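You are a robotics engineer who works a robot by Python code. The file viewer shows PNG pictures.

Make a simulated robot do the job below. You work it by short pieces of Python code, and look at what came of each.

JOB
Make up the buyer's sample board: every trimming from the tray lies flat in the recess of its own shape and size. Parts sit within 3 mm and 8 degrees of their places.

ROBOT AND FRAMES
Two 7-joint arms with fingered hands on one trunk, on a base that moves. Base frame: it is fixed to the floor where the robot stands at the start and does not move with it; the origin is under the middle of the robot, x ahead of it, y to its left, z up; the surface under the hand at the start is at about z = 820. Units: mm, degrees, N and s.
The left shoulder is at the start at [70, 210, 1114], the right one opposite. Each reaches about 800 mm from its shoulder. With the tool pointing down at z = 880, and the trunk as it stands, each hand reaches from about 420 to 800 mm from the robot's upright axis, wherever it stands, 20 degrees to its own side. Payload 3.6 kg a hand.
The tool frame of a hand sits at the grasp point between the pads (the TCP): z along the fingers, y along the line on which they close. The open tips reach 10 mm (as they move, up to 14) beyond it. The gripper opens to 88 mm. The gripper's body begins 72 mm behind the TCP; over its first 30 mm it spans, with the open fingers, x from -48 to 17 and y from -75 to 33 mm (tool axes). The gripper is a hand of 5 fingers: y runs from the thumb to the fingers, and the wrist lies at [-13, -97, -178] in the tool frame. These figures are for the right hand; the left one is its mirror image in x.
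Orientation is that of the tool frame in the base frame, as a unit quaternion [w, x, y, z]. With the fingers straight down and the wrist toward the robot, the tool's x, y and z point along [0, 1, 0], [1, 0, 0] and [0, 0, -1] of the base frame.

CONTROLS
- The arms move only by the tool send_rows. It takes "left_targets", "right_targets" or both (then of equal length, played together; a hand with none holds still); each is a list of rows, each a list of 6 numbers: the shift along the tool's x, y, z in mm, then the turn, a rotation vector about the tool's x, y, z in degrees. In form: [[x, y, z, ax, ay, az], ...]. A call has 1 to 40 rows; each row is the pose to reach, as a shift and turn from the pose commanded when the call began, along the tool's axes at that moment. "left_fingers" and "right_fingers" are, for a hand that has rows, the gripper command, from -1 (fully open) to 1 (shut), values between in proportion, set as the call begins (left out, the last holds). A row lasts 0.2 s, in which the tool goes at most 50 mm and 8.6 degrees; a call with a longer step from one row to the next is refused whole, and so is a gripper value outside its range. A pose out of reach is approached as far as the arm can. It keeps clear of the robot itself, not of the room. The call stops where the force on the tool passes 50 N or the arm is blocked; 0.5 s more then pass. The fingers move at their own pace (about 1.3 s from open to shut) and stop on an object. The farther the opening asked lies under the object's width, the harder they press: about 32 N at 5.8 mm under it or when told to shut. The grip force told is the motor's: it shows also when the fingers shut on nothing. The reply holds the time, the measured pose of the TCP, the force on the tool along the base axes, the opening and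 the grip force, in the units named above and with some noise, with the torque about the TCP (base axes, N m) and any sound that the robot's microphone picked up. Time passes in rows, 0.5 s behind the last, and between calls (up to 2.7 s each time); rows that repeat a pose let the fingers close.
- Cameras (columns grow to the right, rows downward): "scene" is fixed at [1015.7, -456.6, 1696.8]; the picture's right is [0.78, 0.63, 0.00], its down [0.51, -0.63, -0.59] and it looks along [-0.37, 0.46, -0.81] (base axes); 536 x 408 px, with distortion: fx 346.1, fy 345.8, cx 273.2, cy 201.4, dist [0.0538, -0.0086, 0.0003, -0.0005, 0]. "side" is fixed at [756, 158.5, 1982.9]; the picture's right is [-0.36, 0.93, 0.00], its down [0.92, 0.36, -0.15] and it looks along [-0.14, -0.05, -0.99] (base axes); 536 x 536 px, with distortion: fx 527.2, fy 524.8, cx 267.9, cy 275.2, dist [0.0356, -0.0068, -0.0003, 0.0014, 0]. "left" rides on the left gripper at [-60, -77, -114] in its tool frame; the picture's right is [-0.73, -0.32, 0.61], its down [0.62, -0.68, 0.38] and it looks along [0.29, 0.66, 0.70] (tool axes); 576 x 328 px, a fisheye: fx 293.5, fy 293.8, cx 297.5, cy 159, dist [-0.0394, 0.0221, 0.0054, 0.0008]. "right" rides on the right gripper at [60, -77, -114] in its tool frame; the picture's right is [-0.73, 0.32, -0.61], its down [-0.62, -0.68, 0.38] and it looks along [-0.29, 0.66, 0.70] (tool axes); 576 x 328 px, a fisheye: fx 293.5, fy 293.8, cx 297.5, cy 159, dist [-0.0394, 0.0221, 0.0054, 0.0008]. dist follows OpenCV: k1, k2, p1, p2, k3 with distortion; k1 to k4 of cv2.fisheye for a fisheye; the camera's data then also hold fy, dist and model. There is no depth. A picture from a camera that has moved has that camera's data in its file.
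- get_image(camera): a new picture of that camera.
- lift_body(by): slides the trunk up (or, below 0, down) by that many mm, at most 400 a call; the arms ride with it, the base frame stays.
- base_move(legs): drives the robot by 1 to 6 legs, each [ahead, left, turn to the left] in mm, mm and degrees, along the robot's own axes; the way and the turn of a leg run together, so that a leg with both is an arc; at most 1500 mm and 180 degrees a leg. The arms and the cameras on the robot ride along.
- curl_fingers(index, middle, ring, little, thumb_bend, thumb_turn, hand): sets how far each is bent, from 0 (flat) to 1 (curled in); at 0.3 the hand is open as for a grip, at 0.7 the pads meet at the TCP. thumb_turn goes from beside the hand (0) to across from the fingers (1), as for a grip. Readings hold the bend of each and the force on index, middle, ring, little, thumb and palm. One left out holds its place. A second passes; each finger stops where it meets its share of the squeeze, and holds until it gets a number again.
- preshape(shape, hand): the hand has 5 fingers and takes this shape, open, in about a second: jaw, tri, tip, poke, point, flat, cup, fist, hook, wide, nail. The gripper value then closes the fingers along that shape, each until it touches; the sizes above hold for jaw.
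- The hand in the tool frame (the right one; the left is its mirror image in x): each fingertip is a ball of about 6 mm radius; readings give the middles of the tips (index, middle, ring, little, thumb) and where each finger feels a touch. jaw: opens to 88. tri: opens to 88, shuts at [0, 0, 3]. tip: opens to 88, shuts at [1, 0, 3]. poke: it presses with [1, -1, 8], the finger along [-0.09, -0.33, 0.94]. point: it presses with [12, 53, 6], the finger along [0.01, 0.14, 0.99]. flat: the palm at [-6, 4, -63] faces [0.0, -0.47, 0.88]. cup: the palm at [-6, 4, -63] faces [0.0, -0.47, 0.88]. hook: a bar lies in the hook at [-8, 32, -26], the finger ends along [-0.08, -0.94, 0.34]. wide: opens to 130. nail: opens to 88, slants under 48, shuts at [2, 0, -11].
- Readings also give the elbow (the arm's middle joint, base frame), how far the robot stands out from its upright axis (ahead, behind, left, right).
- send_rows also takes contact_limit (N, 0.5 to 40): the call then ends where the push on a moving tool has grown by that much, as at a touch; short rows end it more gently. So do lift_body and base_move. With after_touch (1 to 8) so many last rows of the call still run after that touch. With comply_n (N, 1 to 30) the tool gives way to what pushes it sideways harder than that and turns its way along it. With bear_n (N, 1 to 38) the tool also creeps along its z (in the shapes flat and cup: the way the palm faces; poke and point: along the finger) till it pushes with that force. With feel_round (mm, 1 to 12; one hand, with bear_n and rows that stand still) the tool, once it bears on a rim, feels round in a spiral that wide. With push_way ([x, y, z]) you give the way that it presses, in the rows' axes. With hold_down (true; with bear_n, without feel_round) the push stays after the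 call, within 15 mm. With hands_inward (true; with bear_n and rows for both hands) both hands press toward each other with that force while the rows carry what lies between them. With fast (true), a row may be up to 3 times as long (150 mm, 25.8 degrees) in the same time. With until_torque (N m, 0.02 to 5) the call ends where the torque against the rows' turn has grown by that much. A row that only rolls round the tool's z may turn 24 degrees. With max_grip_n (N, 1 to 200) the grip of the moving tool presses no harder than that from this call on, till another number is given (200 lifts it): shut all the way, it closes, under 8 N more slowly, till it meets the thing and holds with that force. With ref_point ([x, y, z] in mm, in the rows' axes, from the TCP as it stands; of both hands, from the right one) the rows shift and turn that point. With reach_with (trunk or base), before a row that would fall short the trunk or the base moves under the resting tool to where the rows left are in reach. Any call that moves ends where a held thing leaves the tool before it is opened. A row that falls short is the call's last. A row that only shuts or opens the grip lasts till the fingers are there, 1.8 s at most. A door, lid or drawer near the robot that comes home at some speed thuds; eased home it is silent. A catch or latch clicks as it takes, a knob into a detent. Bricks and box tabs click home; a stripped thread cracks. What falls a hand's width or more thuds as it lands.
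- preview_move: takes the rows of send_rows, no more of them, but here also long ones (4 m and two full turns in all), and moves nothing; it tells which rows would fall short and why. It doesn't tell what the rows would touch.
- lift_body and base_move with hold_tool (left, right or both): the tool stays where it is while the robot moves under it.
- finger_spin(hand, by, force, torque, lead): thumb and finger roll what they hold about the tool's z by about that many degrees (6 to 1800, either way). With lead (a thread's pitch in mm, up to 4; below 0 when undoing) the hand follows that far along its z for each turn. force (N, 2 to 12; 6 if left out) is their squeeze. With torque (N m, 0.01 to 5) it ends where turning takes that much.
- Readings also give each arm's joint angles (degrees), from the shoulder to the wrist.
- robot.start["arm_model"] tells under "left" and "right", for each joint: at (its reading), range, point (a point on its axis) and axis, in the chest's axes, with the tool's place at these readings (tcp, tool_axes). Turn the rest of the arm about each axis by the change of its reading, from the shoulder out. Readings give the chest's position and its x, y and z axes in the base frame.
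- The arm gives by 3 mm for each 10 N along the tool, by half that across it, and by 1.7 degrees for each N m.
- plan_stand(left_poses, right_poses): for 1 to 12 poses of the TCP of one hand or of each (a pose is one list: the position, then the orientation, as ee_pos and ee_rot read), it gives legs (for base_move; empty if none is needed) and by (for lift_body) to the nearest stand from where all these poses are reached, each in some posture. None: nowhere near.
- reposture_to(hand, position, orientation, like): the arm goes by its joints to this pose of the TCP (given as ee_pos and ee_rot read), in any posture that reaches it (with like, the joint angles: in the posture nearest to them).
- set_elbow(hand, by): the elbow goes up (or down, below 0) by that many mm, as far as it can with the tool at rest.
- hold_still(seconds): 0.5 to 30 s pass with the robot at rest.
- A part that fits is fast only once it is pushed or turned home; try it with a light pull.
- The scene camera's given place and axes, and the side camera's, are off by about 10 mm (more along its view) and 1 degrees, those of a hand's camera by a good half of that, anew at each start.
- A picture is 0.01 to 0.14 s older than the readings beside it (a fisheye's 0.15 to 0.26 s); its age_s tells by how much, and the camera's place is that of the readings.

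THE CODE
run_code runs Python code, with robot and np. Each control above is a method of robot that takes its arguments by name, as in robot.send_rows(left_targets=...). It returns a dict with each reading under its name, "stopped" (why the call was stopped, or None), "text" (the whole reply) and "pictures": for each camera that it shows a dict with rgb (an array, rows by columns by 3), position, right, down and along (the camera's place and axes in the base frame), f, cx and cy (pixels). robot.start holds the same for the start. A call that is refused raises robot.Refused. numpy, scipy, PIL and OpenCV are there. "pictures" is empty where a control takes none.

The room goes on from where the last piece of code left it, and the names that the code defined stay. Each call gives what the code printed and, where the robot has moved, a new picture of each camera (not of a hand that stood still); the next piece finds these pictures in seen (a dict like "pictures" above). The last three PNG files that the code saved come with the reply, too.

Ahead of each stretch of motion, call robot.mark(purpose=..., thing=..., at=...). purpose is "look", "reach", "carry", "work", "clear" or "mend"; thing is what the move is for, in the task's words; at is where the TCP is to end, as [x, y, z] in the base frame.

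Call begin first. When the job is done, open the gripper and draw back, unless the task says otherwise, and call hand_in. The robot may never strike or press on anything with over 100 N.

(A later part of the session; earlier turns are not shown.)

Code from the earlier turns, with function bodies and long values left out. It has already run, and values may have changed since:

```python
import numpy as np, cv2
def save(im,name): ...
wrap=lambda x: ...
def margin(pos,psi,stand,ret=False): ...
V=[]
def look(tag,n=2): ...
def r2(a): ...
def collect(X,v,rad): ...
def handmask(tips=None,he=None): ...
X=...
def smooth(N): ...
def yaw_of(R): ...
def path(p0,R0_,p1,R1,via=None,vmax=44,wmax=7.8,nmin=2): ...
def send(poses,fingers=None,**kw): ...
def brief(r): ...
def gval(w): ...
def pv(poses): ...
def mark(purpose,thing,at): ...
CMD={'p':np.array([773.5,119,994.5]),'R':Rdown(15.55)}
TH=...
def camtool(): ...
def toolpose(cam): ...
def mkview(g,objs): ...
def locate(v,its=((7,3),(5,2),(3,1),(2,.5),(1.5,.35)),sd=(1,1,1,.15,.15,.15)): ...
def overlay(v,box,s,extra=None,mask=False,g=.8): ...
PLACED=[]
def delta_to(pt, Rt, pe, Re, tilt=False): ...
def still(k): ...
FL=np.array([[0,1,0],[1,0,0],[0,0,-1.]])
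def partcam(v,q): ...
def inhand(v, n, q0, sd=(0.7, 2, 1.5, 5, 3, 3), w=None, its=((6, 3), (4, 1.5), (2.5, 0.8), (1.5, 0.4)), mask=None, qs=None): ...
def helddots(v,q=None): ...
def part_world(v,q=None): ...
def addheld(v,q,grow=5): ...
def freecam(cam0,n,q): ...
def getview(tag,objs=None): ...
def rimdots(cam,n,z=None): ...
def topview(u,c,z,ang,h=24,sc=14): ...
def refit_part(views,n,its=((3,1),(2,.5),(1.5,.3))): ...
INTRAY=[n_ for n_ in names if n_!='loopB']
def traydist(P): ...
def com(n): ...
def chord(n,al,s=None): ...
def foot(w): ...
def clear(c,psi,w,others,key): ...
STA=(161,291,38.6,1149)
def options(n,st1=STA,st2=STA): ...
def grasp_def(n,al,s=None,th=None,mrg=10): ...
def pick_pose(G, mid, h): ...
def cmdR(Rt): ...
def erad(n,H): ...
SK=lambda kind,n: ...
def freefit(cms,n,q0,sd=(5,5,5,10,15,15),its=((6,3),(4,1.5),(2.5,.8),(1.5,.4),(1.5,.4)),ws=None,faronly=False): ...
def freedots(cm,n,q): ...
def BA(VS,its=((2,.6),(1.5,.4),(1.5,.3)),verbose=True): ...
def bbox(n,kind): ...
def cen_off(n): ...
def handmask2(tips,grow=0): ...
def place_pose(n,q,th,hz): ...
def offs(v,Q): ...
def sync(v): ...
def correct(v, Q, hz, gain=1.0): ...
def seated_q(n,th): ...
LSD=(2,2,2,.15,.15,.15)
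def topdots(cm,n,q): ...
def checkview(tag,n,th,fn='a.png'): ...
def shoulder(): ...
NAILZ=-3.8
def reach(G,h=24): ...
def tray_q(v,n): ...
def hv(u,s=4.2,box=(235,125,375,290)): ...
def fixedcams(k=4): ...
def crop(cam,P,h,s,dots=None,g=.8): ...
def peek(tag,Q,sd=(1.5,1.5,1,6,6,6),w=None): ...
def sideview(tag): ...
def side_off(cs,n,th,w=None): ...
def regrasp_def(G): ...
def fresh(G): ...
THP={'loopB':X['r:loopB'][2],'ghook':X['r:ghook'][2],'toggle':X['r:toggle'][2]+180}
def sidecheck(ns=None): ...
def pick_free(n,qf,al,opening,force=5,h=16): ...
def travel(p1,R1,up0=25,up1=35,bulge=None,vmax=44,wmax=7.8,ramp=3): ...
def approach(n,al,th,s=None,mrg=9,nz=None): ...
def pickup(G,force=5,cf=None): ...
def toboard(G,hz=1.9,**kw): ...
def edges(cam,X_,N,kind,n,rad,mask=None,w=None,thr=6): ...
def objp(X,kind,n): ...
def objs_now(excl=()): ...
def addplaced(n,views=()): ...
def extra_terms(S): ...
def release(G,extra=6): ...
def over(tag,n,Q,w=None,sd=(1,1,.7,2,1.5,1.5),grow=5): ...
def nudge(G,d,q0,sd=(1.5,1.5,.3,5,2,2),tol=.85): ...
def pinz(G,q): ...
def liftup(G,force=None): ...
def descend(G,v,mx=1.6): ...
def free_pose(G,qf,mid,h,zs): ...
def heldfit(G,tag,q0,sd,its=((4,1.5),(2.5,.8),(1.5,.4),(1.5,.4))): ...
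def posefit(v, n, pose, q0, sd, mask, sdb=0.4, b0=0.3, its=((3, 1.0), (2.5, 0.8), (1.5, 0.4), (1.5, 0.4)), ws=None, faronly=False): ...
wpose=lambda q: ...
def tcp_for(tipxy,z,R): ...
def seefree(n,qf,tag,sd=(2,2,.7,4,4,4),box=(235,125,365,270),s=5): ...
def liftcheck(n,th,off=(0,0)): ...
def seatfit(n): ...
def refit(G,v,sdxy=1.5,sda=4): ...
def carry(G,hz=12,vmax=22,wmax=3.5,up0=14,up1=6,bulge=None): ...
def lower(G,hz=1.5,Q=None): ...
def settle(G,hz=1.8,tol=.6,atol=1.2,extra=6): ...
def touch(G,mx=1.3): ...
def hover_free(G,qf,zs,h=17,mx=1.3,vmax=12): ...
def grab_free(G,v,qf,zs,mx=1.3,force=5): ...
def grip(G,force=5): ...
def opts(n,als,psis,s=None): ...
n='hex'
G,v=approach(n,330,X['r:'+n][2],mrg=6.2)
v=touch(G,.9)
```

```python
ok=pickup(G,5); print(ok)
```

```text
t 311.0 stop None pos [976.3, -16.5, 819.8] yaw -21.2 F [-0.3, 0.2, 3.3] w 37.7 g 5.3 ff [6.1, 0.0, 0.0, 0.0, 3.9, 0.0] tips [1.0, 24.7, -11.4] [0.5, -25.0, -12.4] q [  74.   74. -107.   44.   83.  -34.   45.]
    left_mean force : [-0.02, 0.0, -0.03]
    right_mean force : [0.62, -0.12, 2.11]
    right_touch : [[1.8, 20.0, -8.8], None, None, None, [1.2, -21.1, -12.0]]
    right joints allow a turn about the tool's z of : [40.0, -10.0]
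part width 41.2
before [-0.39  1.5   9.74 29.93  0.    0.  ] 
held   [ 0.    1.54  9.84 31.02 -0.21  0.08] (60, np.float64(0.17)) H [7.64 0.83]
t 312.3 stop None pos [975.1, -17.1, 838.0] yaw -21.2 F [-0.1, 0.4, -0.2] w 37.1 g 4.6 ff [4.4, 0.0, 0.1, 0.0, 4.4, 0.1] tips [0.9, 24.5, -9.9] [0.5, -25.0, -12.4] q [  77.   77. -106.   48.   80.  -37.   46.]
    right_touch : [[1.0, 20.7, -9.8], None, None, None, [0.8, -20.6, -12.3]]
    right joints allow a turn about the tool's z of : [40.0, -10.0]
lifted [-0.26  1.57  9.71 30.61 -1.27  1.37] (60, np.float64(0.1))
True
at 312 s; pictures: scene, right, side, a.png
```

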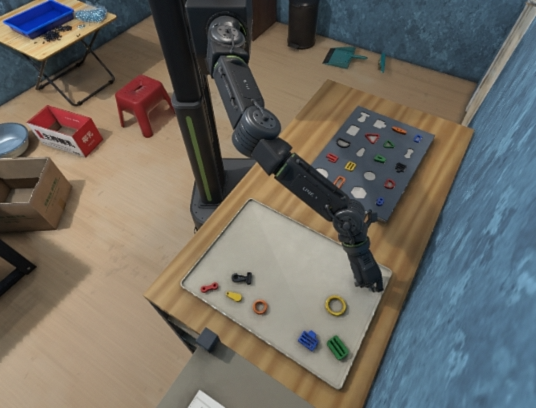

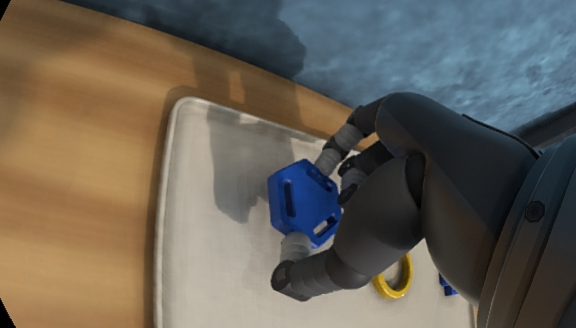

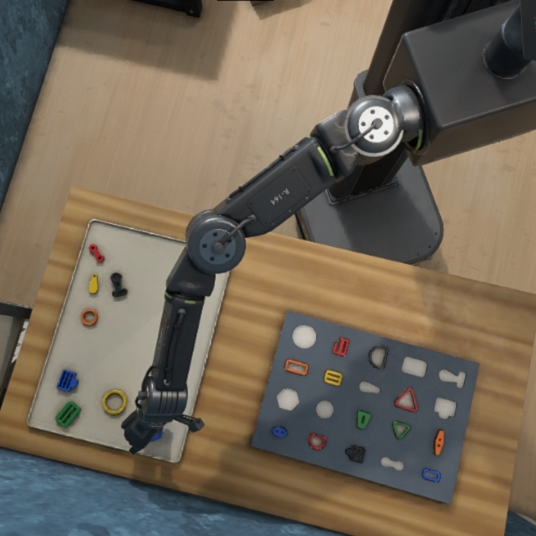

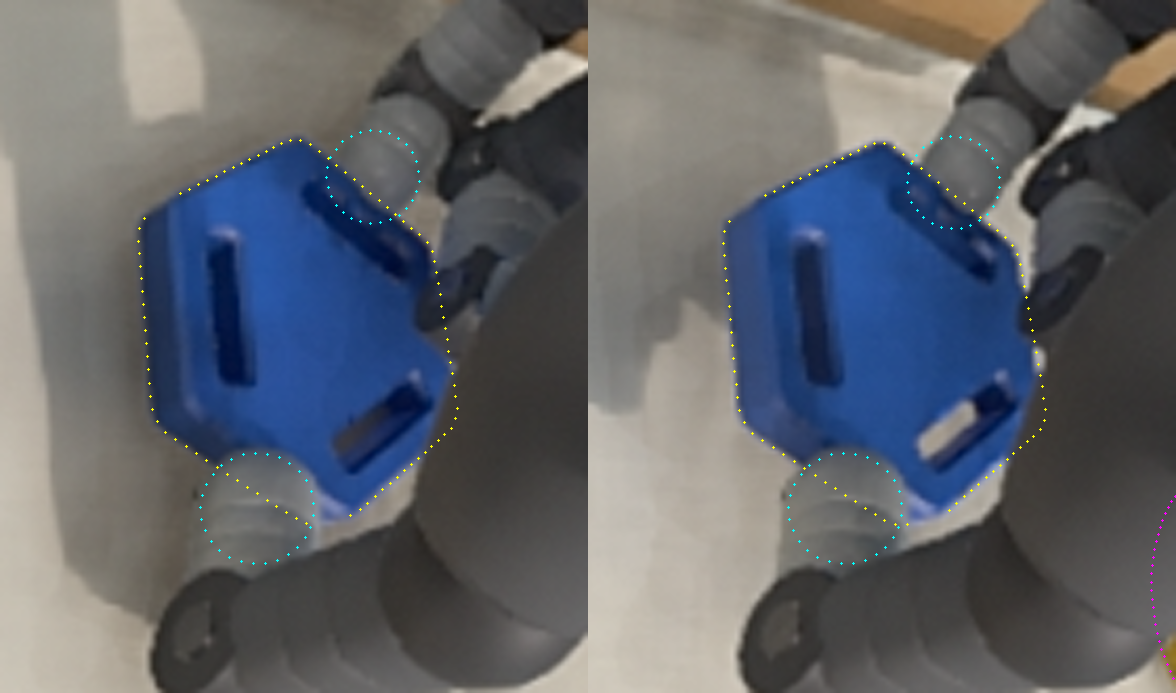

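```python
v=toboard(G,hz=2.4)
```

```text
t 316.3 stop None pos [818.6, 221.5, 844.5] yaw 4.9 F [0.4, 0.2, -0.5] w 36.6 g 4.8 ff [4.1, 0.0, 0.1, 0.0, 4.1, 0.1] tips [0.9, 24.5, -9.9] [1.2, -25.7, -11.2] q [ 76.  85. -99. 109.  41. -55.  79.]
    right_touch : [[1.0, 19.7, -10.2], None, None, None, [1.4, -20.7, -11.3]]
    right joints allow a turn about the tool's z of : [80.0, -30.0]
rows 19 took 3.5
loc (244, np.float64(0.2)) inhand [-0.62  2.36  9.69 29.71 -0.83  0.93] (63, np.float64(0.12)) offset (x,y,height,turn) [-0.47  0.25 13.23 -1.07]
  refit (array([-0.61,  2.31,  9.69, 29.61, -0.79,  1.07]), np.float64(-0.02), 62, np.float64(0.15)) offset [-0.46  0.19 13.2  -1.19]
t 316.9 stop None pos [818.5, 222.8, 833.8] yaw 6.0 F [-0.2, -1.1, 1.4] w 36.7 g 5.4 ff [5.1, 0.1, 0.0, 0.0, 4.2, 0.0] tips [0.9, 24.5, -9.9] [1.2, -25.7, -11.2] q [  75.   84. -100.  108.   40.  -53.   79.]
    right_touch : [[2.4, 20.3, -9.4], None, None, None, [1.1, -20.4, -11.3]]
    right joints allow a turn about the tool's z of : [80.0, -30.0]
loc (202, np.float64(0.22)) inhand [-0.72  2.36  9.74 29.68 -0.71  1.15] (62, np.float64(0.15)) offset (x,y,height,turn) [-0.84  1.36  4.88 -0.04]
  refit (array([-0.67,  2.27,  9.69, 29.5 , -0.73,  1.31]), np.float64(0.03), 62, np.float64(0.15)) offset [-0.78  1.28  4.84 -0.22]
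at 317 s; pictures: scene, right, side, a.png
```

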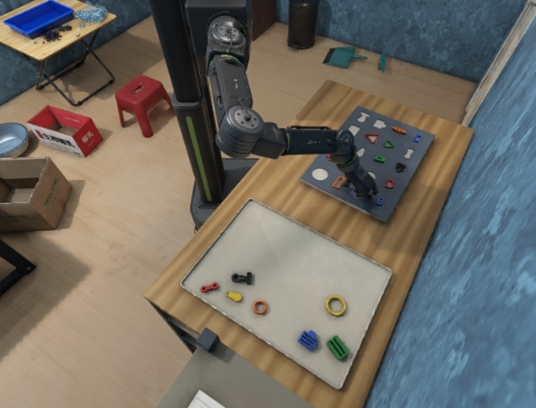

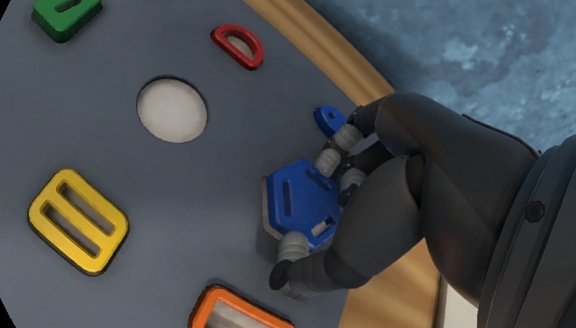

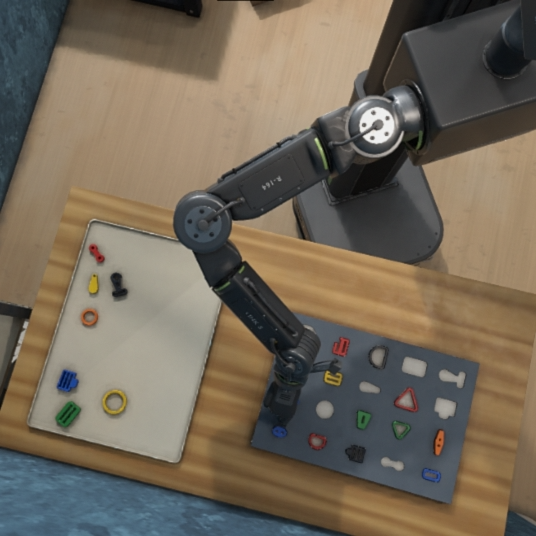

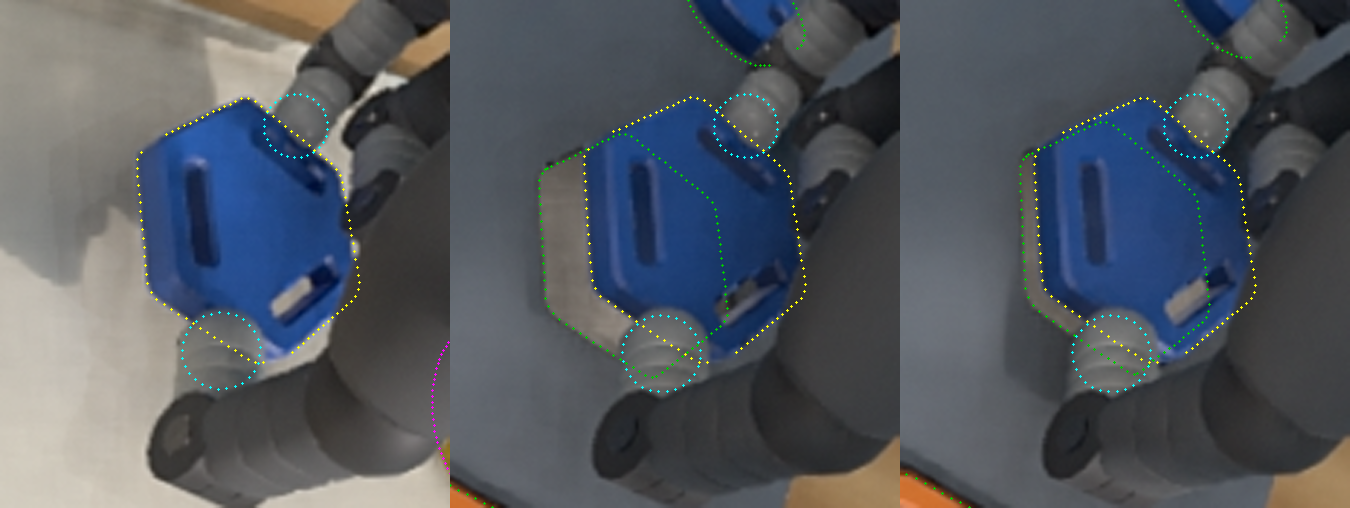

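```python
v=over(n+'_p',n,pinz(G,G['vp']['q']),sd=(1,1,.2,2,1.,1.)); G['vp']=v; refit(G,v,1,2)
import time
t0=time.time(); g=robot.get_image(camera='right'); print(time.time()-t0,g['pictures']['right']['age_s'], g['text'][:300])
save(hv(v,4),'a.png')
```

```text
loc (202, np.float64(0.23)) inhand [-0.76  2.39  9.73 29.69 -0.57  1.29] (63, np.float64(0.15)) offset (x,y,height,turn) [-0.87  1.39  4.87 -0.03]
  refit (array([-0.7 ,  2.31,  9.69, 29.57, -0.57,  1.3 ]), np.float64(0.01), 63, np.float64(0.17)) offset [-0.81  1.32  4.83 -0.15]
0.8124208450317383 0.163 taken
at 317 s; pictures: a.png
```

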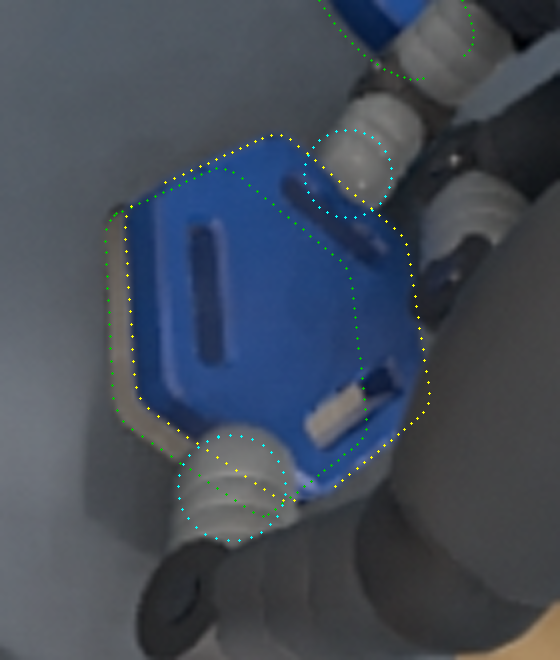

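```python
def lower(G,hz=1.5,Q=None):
    n=G['n']; v=G['vp']; Q=v['q'] if Q is None else Q; p1,R1=correct(v,Q,hz); mark('carry',TH[n],p1)
    dz=CMD['p'][2]-p1[2]
    r=send((path(CMD['p'],CMD['R'],p1,R1,via=[[*p1[:2],p1[2]+dz/2]],vmax=8) if dz>4 else [(p1,R1)])+[(p1,R1)]*2); brief(r)
    v=over(n+'_p',n,pinz(G,Q),sd=(1,1,.2,2,1.,1.)); G['vp']=v; return refit(G,v,1,2)
o=offs(v,v['q']); v=lower(G,o[2]+.3)
o=offs(v,v['q'])
if np.hypot(*o[:2])<.75 and abs(o[3])<1.2 and o[2]<3.3: sync(v); THP[n]=G['th']; release(G,5.5); seatfit(n)
else: save(hv(v,4),'a.png')
```

```text
t 317.6 stop None pos [819.2, 221.2, 834.0] yaw 6.0 F [-0.5, -0.4, 1.0] w 36.6 g 5.3 ff [4.5, 0.1, 0.0, 0.1, 4.3, 0.1] tips [0.9, 24.5, -9.9] [1.2, -25.7, -11.2] q [  75.   84. -100.  108.   40.  -53.   79.]
    left_mean force : [-0.2, 0.12, -0.32]
    right_mean force : [-0.08, 0.01, 0.51]
    right_touch : [[1.0, 20.3, -10.2], None, None, None, [0.8, -20.6, -11.3]]
    right joints allow a turn about the tool's z of : [40.0, -30.0]
loc (191, np.float64(0.25)) inhand [-0.76  2.4   9.76 29.7  -0.48  1.08] (63, np.float64(0.15)) offset (x,y,height,turn) [-0.75  0.32  2.61  0.14]
  refit (array([-0.65,  2.23,  9.71, 29.22, -0.72,  1.29]), np.float64(0.18), 63, np.float64(0.16)) offset [-0.62  0.17  2.56 -0.34]
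t 320.2 stop None pos [819.6, 220.4, 857.6] yaw 6.5 F [-0.1, -0.7, 0.1] w 46.3 g 0.0 ff [0.0, 0.0, 0.1, 0.0, 0.1, 0.0] tips [0.4, 29.2, -10.4] [0.2, -30.5, -11.2] q [ 77.  86. -98. 110.  44. -55.  75.]
    right joints allow a turn about the tool's z of : [30.0, -40.0]
if seated: offset [-0.75  0.49] turn 0.1 (70, np.float64(0.27)) loc (226, np.float64(0.19)) (on the rim it would seem shifted by [ 1.64 -0.97] )
6-dof off [-0.61  0.05  0.23  0.48  1.92  2.37] (np.float64(0.26), 117, np.float64(0.25)) | top edges only [-1.83  1.27  0.9  -0.73 -1.57  0.11] (np.float64(0.4), 73, np.float64(0.2))
at 320 s; pictures: scene, right, side, a.png
```

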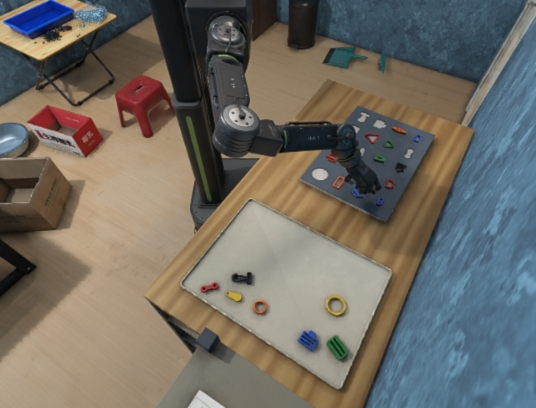

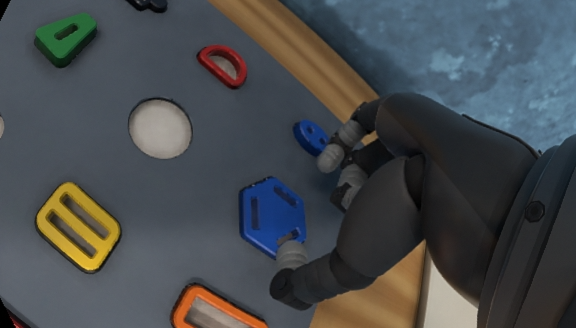

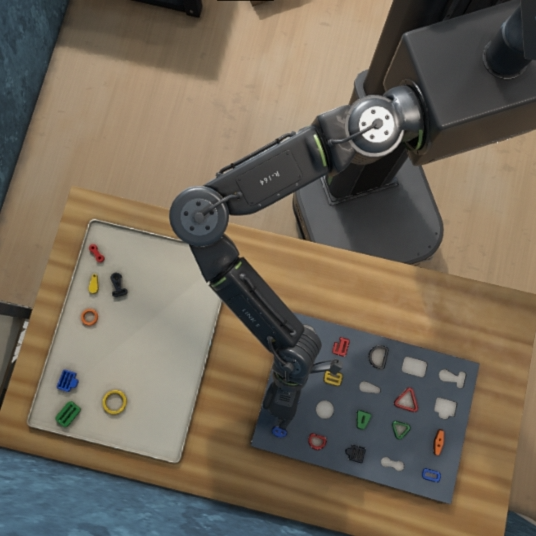

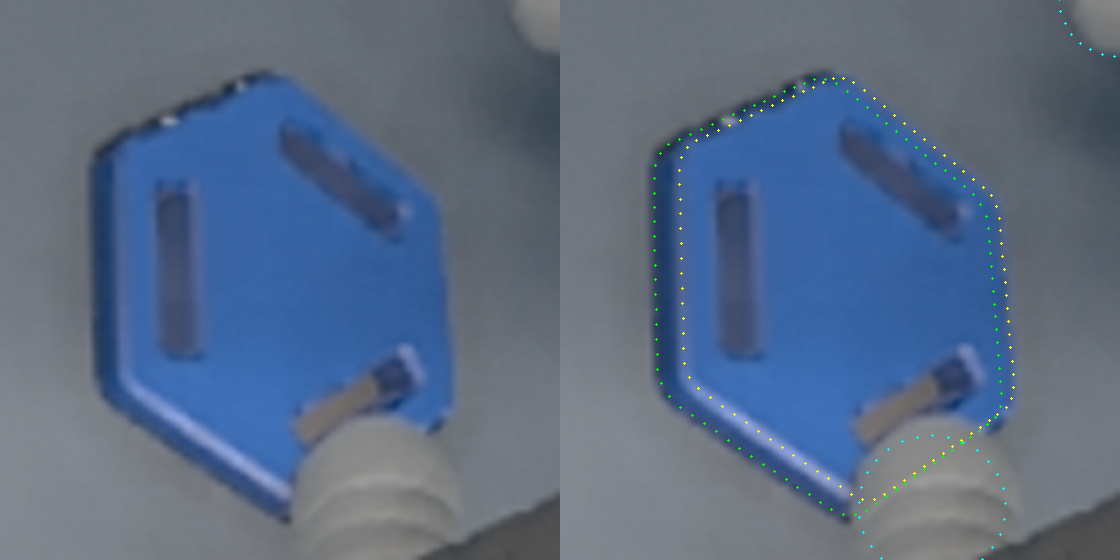

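```python
n='ringS'
G,v=approach(n,347,42-347,mrg=8)
if v is not None: save(G['im'],'a.png')
```

```text
w 34.6 psi -13 -> 42 tray [] board []
t 323.5 stop None pos [809.0, -238.0, 846.1] yaw -12.7 F [0.1, -0.9, -0.2] w 43.6 g 0.1 ff [0.0, 0.0, 0.1, 0.1, 0.0, 0.1] tips [0.9, 26.6, -10.7] [-0.2, -28.9, -12.1] q [  94.  112. -120.   56.  112.  -30.  -12.]
    right joints allow a turn about the tool's z of : [0.0, -30.0]
loc (268, np.float64(0.21)) [-0.64 -1.22 -0.69 -0.05 -0.11 -0.06] hand off by [0.03 1.22 2.29]
H [8.22 0.87] w 34.6
at 323 s; pictures: scene, right, side, a.png
```

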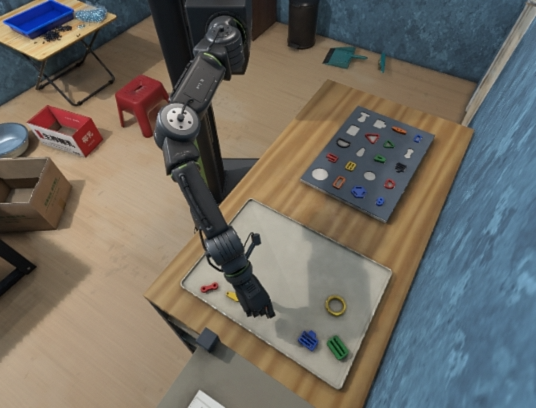

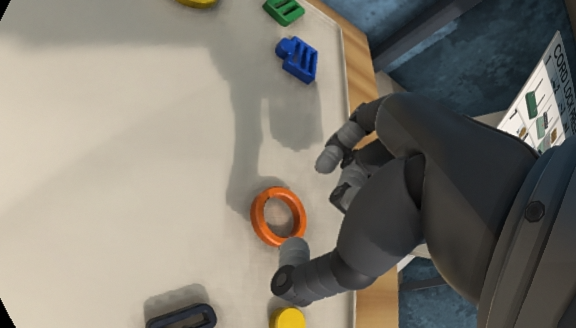

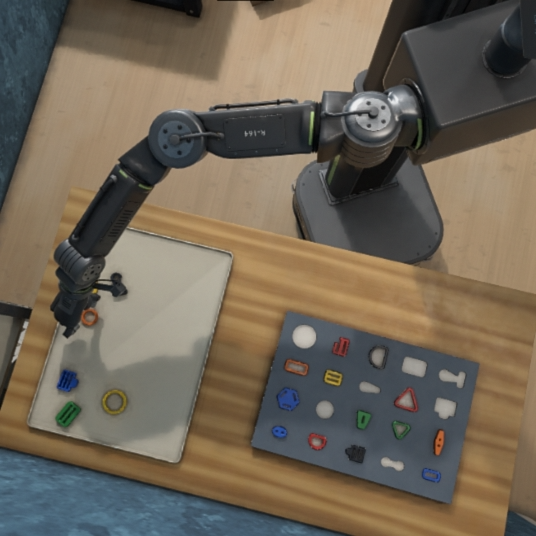

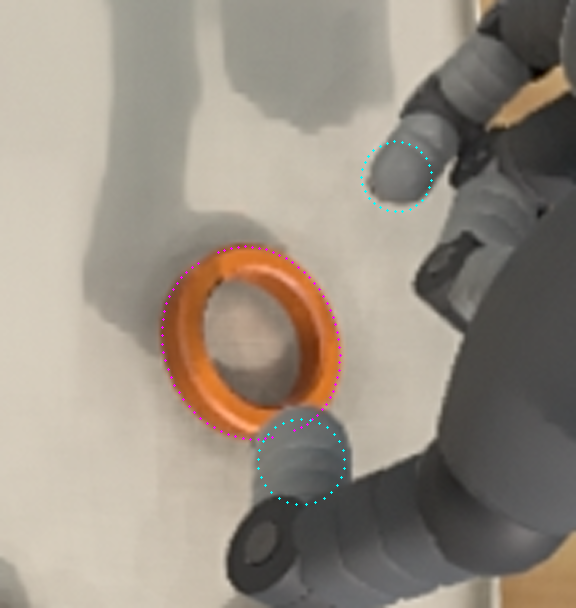

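```python
v=touch(G,1.3)
```

```text
t 325.6 stop None pos [809.8, -240.5, 819.5] yaw -13.1 F [-0.2, -0.6, 2.1] w 43.6 g 0.0 ff [1.1, 0.1, 0.1, 0.1, 1.8, 0.1] tips [0.9, 26.6, -10.7] [-0.2, -28.9, -12.1] q [ 102.  110. -131.   52.  117.  -28.  -16.]
    left_mean force : [-0.1, 0.12, 0.08]
    right_mean force : [-0.2, -0.33, 1.78]
    right_touch : [[4.1, 25.3, -4.1], None, None, None, [-3.1, -23.7, -3.4]]
    right joints allow a turn about the tool's z of : [0.0, -20.0]
loc (165, np.float64(0.25)) hand off by (ahead,left,z) [ 0.3  -0.64 -5.07] yaw -0.4
at 326 s; pictures: scene, right, side, a.png
```

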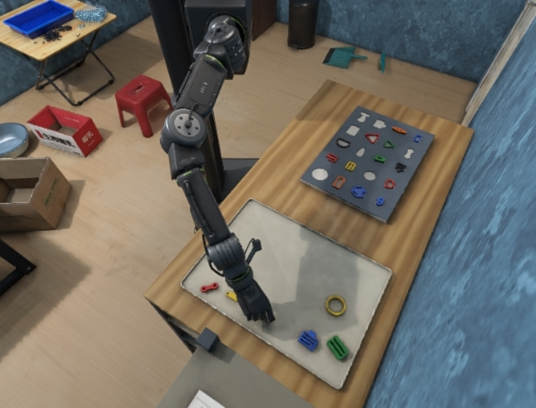

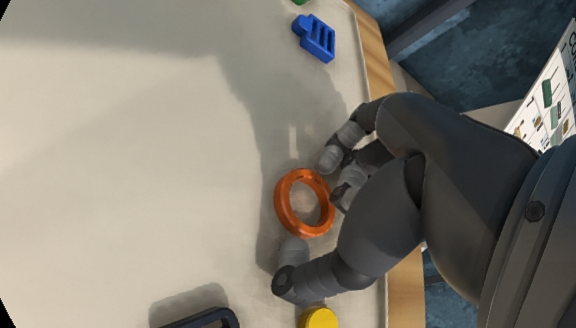

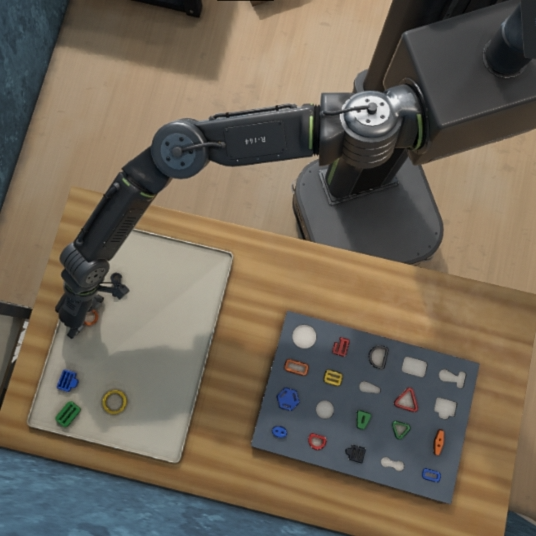

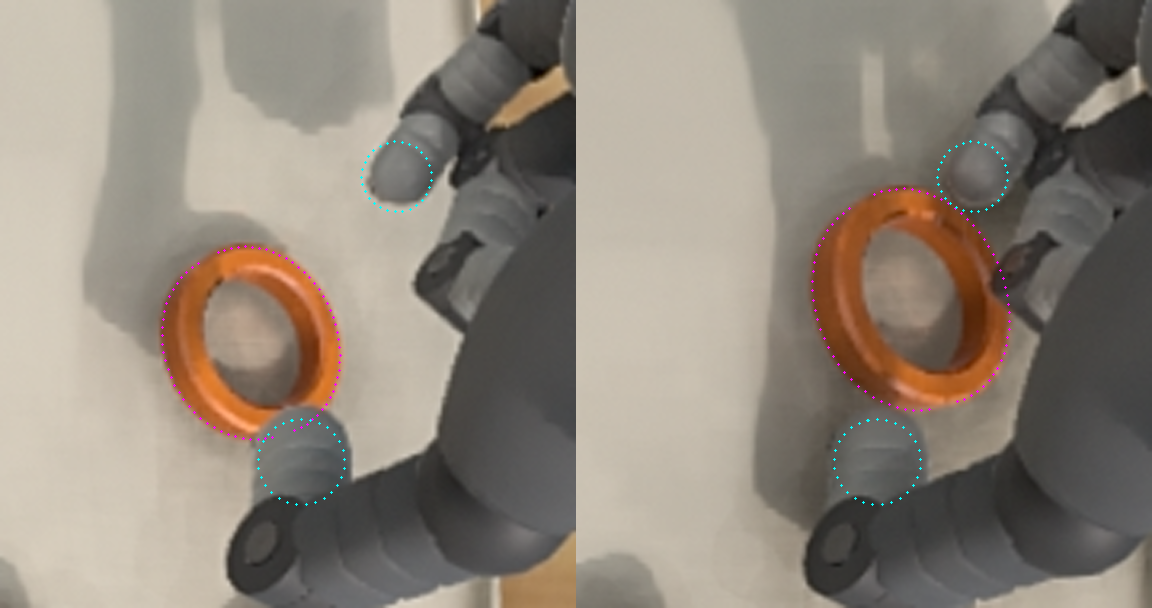

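```python
ok=pickup(G,5); print(ok)
```

```text
t 326.8 stop None pos [809.6, -240.6, 819.1] yaw -13.1 F [0.4, 0.4, 1.4] w 31.6 g 5.0 ff [3.8, 0.0, 0.0, 0.1, 3.5, 0.0] tips [1.7, 19.7, -10.7] [1.2, -23.8, -11.6] q [ 102.  110. -131.   52.  117.  -28.  -16.]
    left_mean force : [0.17, 0.06, -0.04]
    right_mean force : [0.42, 0.05, 2.72]
    right_touch : [[3.5, 16.9, -9.0], None, None, None, [0.9, -19.8, -10.0]]
    right joints allow a turn about the tool's z of : [0.0, -20.0]
part width 34.6
before [-0.21  1.92  9.41 13.48  0.    0.  ] 
held   [-0.96  2.61  9.51 13.49 -0.28 -0.06] (47, np.float64(0.1)) H [8.26 0.86]
t 327.9 stop None pos [810.2, -239.0, 840.1] yaw -13.1 F [0.2, -0.3, 0.1] w 30.0 g 5.2 ff [5.3, 0.0, 0.0, 0.0, 5.3, 0.1] tips [0.7, 19.3, -10.5] [0.7, -21.9, -11.1] q [  95.  111. -123.   55.  113.  -30.  -12.]
    right_touch : [[1.7, 17.6, -11.2], None, None, None, [2.5, -18.0, -11.5]]
    right joints allow a turn about the tool's z of : [0.0, -20.0]
lifted [-0.46  3.17  9.49 13.51 -2.06  1.35] (48, np.float64(0.2))
True
at 328 s; pictures: scene, right, side, a.png
```

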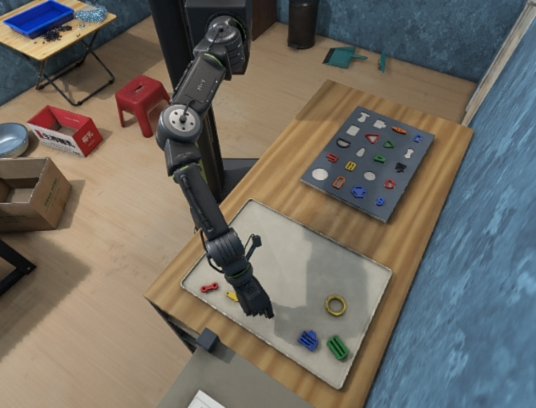

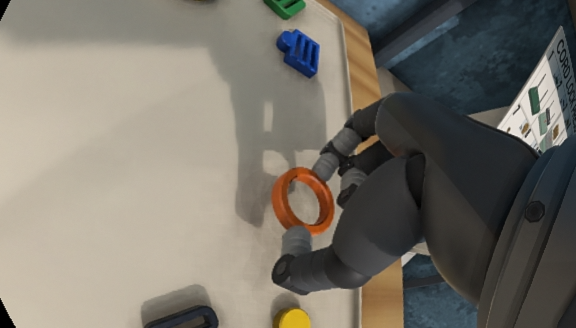

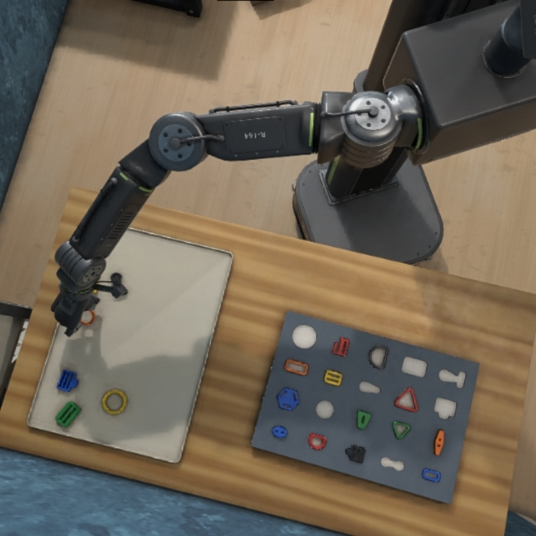

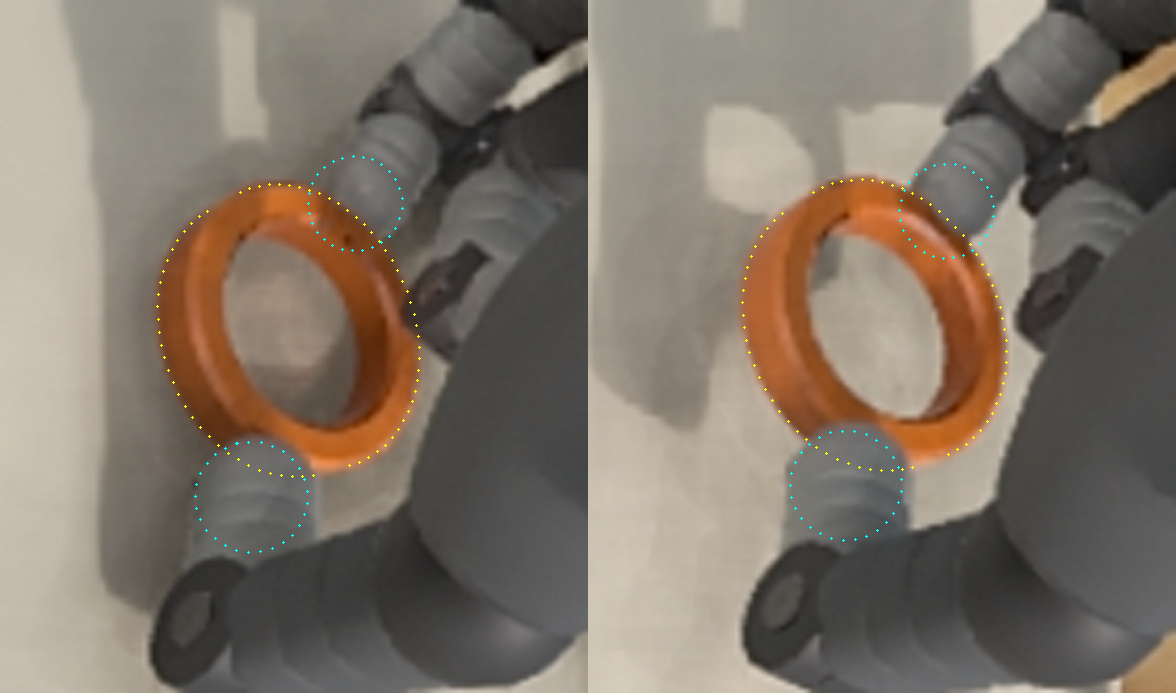

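```python
v=toboard(G,hz=2.3,up0=10,up1=6)
```

```text
t 334.3 stop None pos [813.2, 300.0, 844.5] yaw 41.5 F [0.0, 0.3, -0.9] w 29.7 g 4.8 ff [5.1, 0.0, 0.0, 0.1, 5.1, 0.0] tips [0.7, 19.3, -10.5] [0.7, -21.9, -11.1] q [ 76.  78. -98. 102.  60. -37.  36.]
    right_touch : [[2.0, 16.9, -11.4], None, None, None, [1.4, -17.6, -10.6]]
    right joints allow a turn about the tool's z of : [60.0, -10.0]
rows 31 took 5.9
loc (324, np.float64(0.24)) inhand [ 0.01  3.69  9.53 13.57 -0.95 -0.68] (45, np.float64(0.3)) offset (x,y,height,turn) [-0.55 -1.14 10.82  0.  ]
  refit (array([ 0.04,  3.12,  9.54, 13.5 , -1.21,  0.92]), np.float64(0.75), 48, np.float64(0.16)) offset [-0.14 -1.56 10.82  0.  ]
t 335.1 stop None pos [815.0, 302.3, 834.2] yaw 41.5 F [0.0, 0.4, 0.0] w 29.7 g 5.8 ff [5.1, 0.1, 0.0, 0.0, 5.2, 0.0] tips [0.7, 19.3, -10.5] [0.7, -21.9, -11.1] q [ 75.  78. -98. 101.  59. -36.  37.]
    left_mean force : [-0.5, -0.08, 0.22]
    right_mean force : [0.44, 0.28, -0.31]
    right_touch : [[1.7, 16.4, -10.7], None, None, None, [1.8, -18.4, -11.0]]
    right joints allow a turn about the tool's z of : [120.0, -10.0]
loc (273, np.float64(0.24)) inhand [-0.05  3.75  9.5  13.51 -0.92  0.47] (44, np.float64(0.27)) offset (x,y,height,turn) [-0.4   0.71  2.46  0.  ]
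  refit (array([-0.05,  3.12,  9.54, 13.53, -1.28,  1.08]), np.float64(0.71), 49, np.float64(0.16)) offset [0.01 0.24 2.5  0.  ]
at 335 s; pictures: scene, right, side, a.png
```

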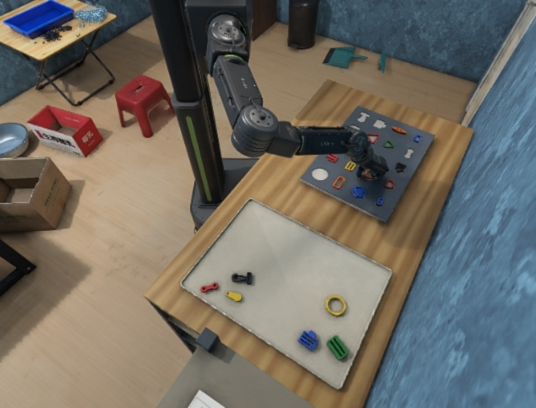

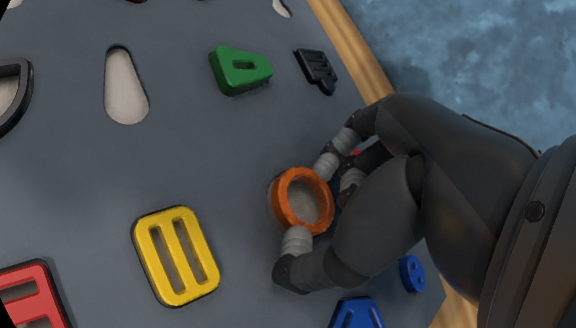

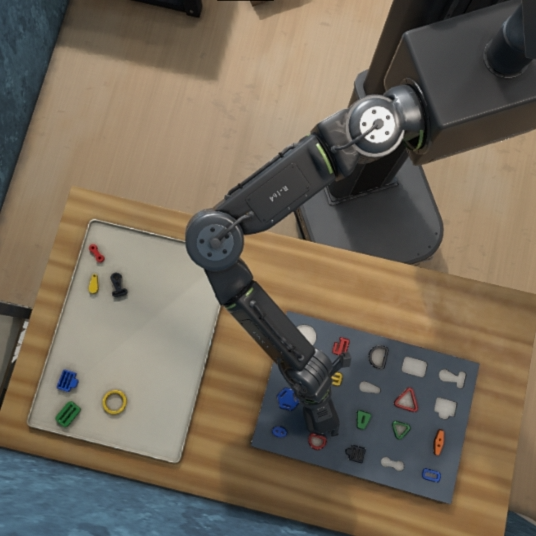

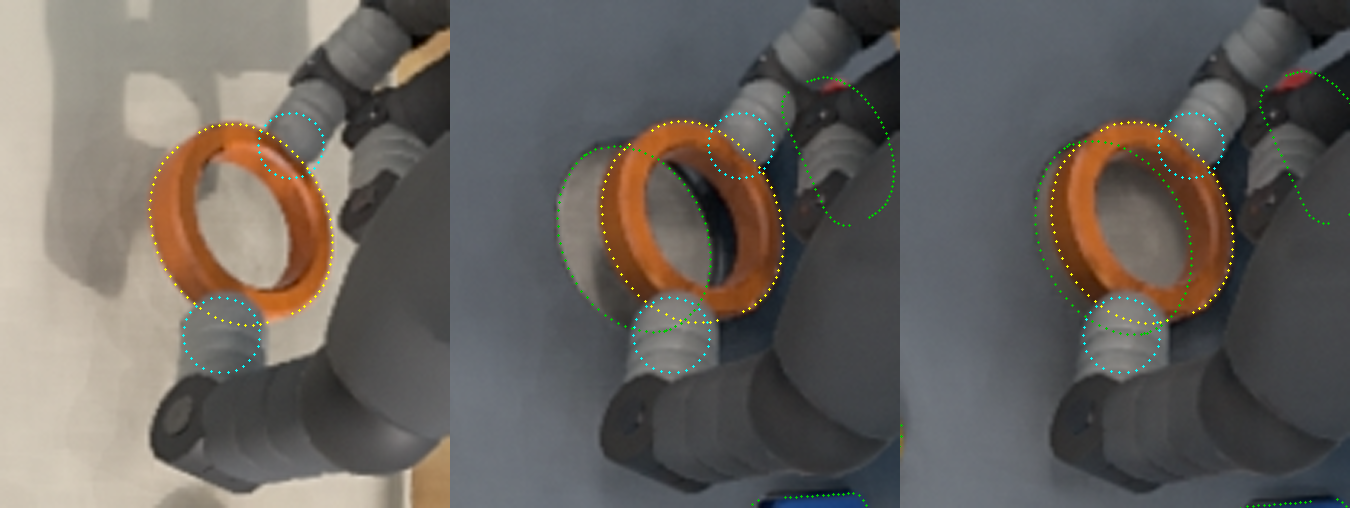

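```python
v=settle(G)
```

```text
t 337.4 stop None pos [813.7, 301.4, 858.9] yaw 41.5 F [0.3, 0.4, -0.6] w 40.9 g 0.1 ff [0.0, 0.1, 0.0, 0.1, 0.0, 0.1] tips [2.0, 26.0, -10.8] [1.0, -27.3, -10.2] q [ 77.  79. -97. 103.  62. -39.  35.]
    right joints allow a turn about the tool's z of : [110.0, -90.0]
if seated: offset [0.58 0.2 ] turn -0.0 (51, np.float64(0.45)) loc (344, np.float64(0.24)) (on the rim it would seem shifted by [1.91 0.17] )
6-dof off [-0.32  0.11  0.68  0.03  0.45  0.47] (np.float64(0.35), 95, np.float64(0.35)) | top edges only [-0.48  0.19  0.56 -0.04 -1.05 -1.6 ] (np.float64(0.34), 51, np.float64(0.25))
at 337 s; pictures: scene, right, side, a.png
```

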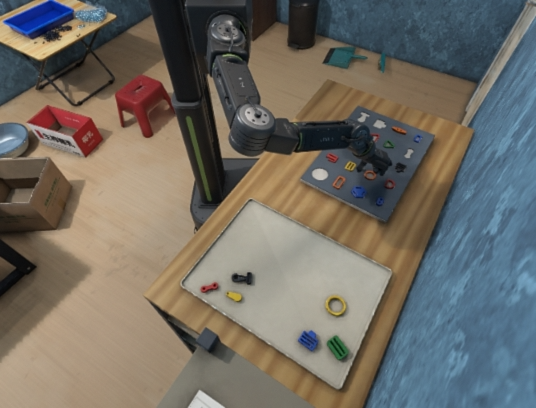

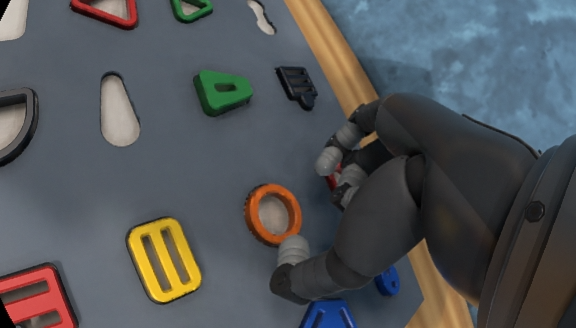

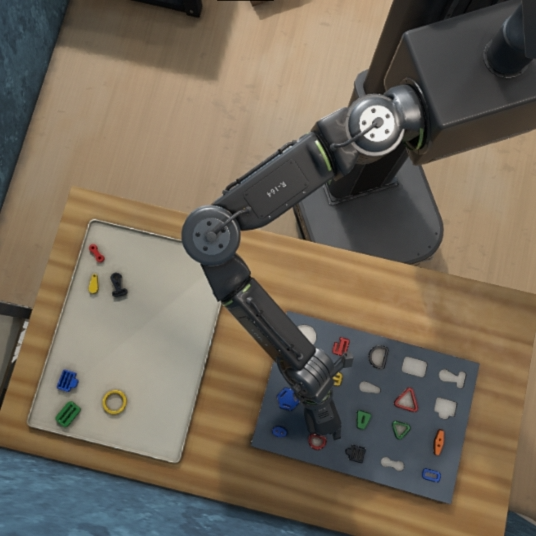

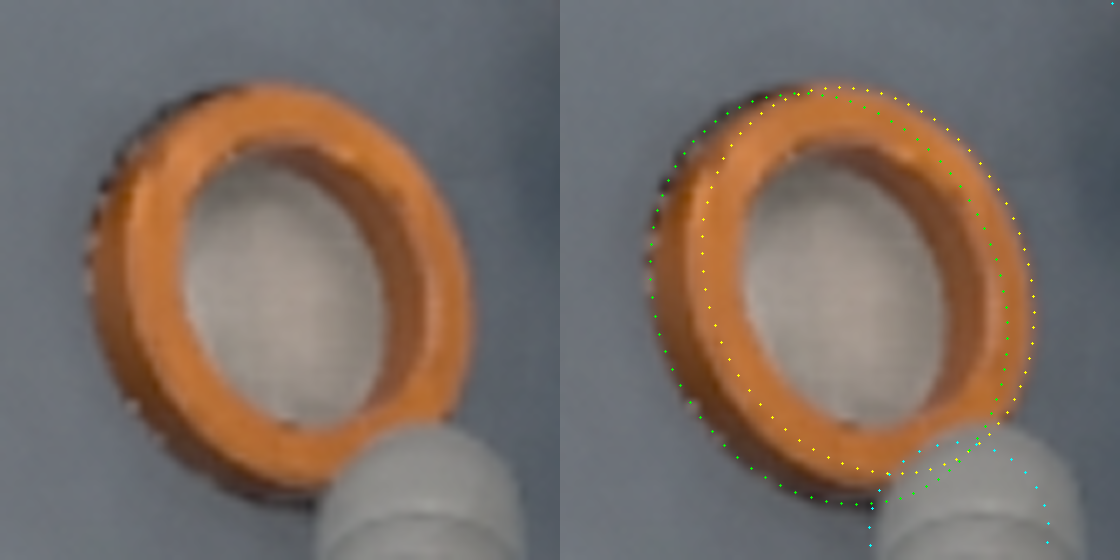

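```python
n='ringL'
G,v=approach(n,334,42-334,mrg=7,nz=0.5)
if v is not None: save(G['im'],'a.png')
```

```text
w 48.4 psi -29 -> 42 tray [] board []
t 341.3 stop None pos [954.6, -112.0, 851.0] yaw -28.4 F [-0.5, -0.4, -0.3] w 55.0 g 0.0 ff [0.1, 0.0, 0.1, 0.1, 0.0, 0.0] tips [-0.6, 33.2, -7.2] [0.3, -33.7, -6.9] q [ 66.  81. -95.  40.  88. -36.  36.]
    right joints allow a turn about the tool's z of : [30.0, -10.0]
loc (89, np.float64(0.19)) [ 1.17  0.87  1.6  -0.    0.03 -0.01] hand off by [0.88 1.64 1.91]
H [7.92 0.88] w 48.4
at 341 s; pictures: scene, right, side, a.png
```

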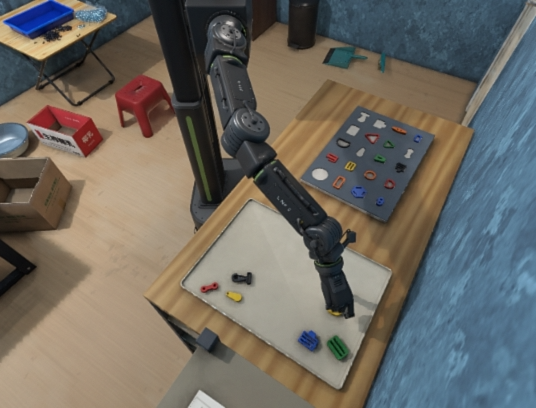

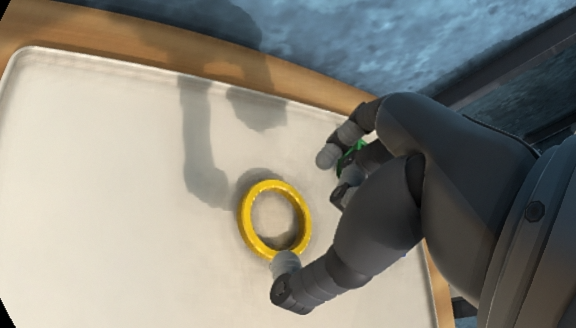

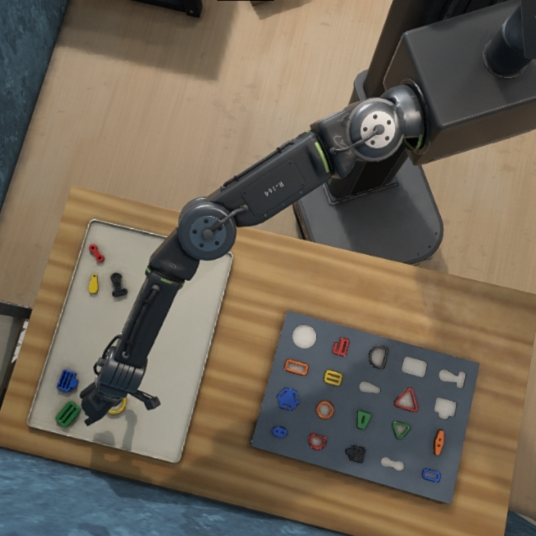

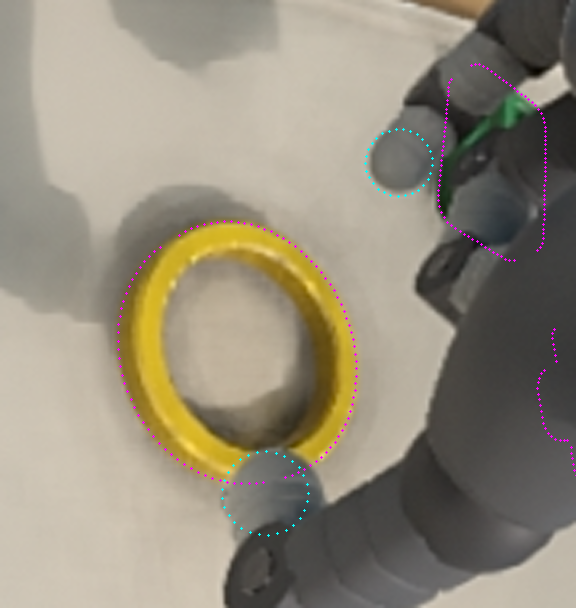

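```python
G['open2']=47.8; G['nz']=0.8
def descend(G,v,mx=1.6):
    n=G['n']; pe,Re=sync(v); wide=G['open']>47.5; nz=G.get('nz',NAILZ+(2.3 if wide else 0))
    pt,Rt=pick_pose(G,np.array([mx,0,nz]),0.2); p1,R1=delta_to(pt,Rt,pe,Re)
    mark('reach',TH[n],pt)
    r=send(path(CMD['p'],CMD['R'],p1,R1,via=[[*p1[:2],p1[2]+14]],vmax=12))
    r=send(still(6),gval(G.get('open2',46.5)),bear_n=2.5,max_grip_n=5) if wide else send(still(4),bear_n=2.5); brief(r)
    g=look(n+'_t%d'%len(V),2); v=mkview(g,objs_now()); l=locate(v,sd=LSD); pe,Re=sync(v); d=pe-[*pt[:2],X['zt'][0]]
    print('loc',l,'hand off by (ahead,left,z)',FL@Re.T@d,'yaw %.1f'%wrap(yaw_of(Re)-yaw_of(Rt))); G['vt']=v; return v
v=touch(G,.6)
```

```text
t 344.5 stop None pos [954.5, -114.8, 823.8] yaw -28.8 F [0.5, 1.2, 1.5] w 43.9 g 0.3 ff [1.4, 0.0, 0.1, 0.1, 0.2, 0.0] tips [0.5, 27.5, -10.6] [-0.5, -27.6, -10.9] q [ 60.  77. -94.  33.  95. -33.  32.]
    left_mean force : [-0.12, -0.01, 0.04]
    right_mean force : [-0.18, 0.06, 0.92]
    right_touch : [[0.4, 24.4, -7.5], None, None, None, [0.1, -23.5, -6.2]]
    right joints allow a turn about the tool's z of : [30.0, 0.0]
loc (62, np.float64(0.15)) hand off by (ahead,left,z) [-0.34 -0.5  -1.27] yaw -0.1
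at 344 s; pictures: scene, right, side, a.png
```

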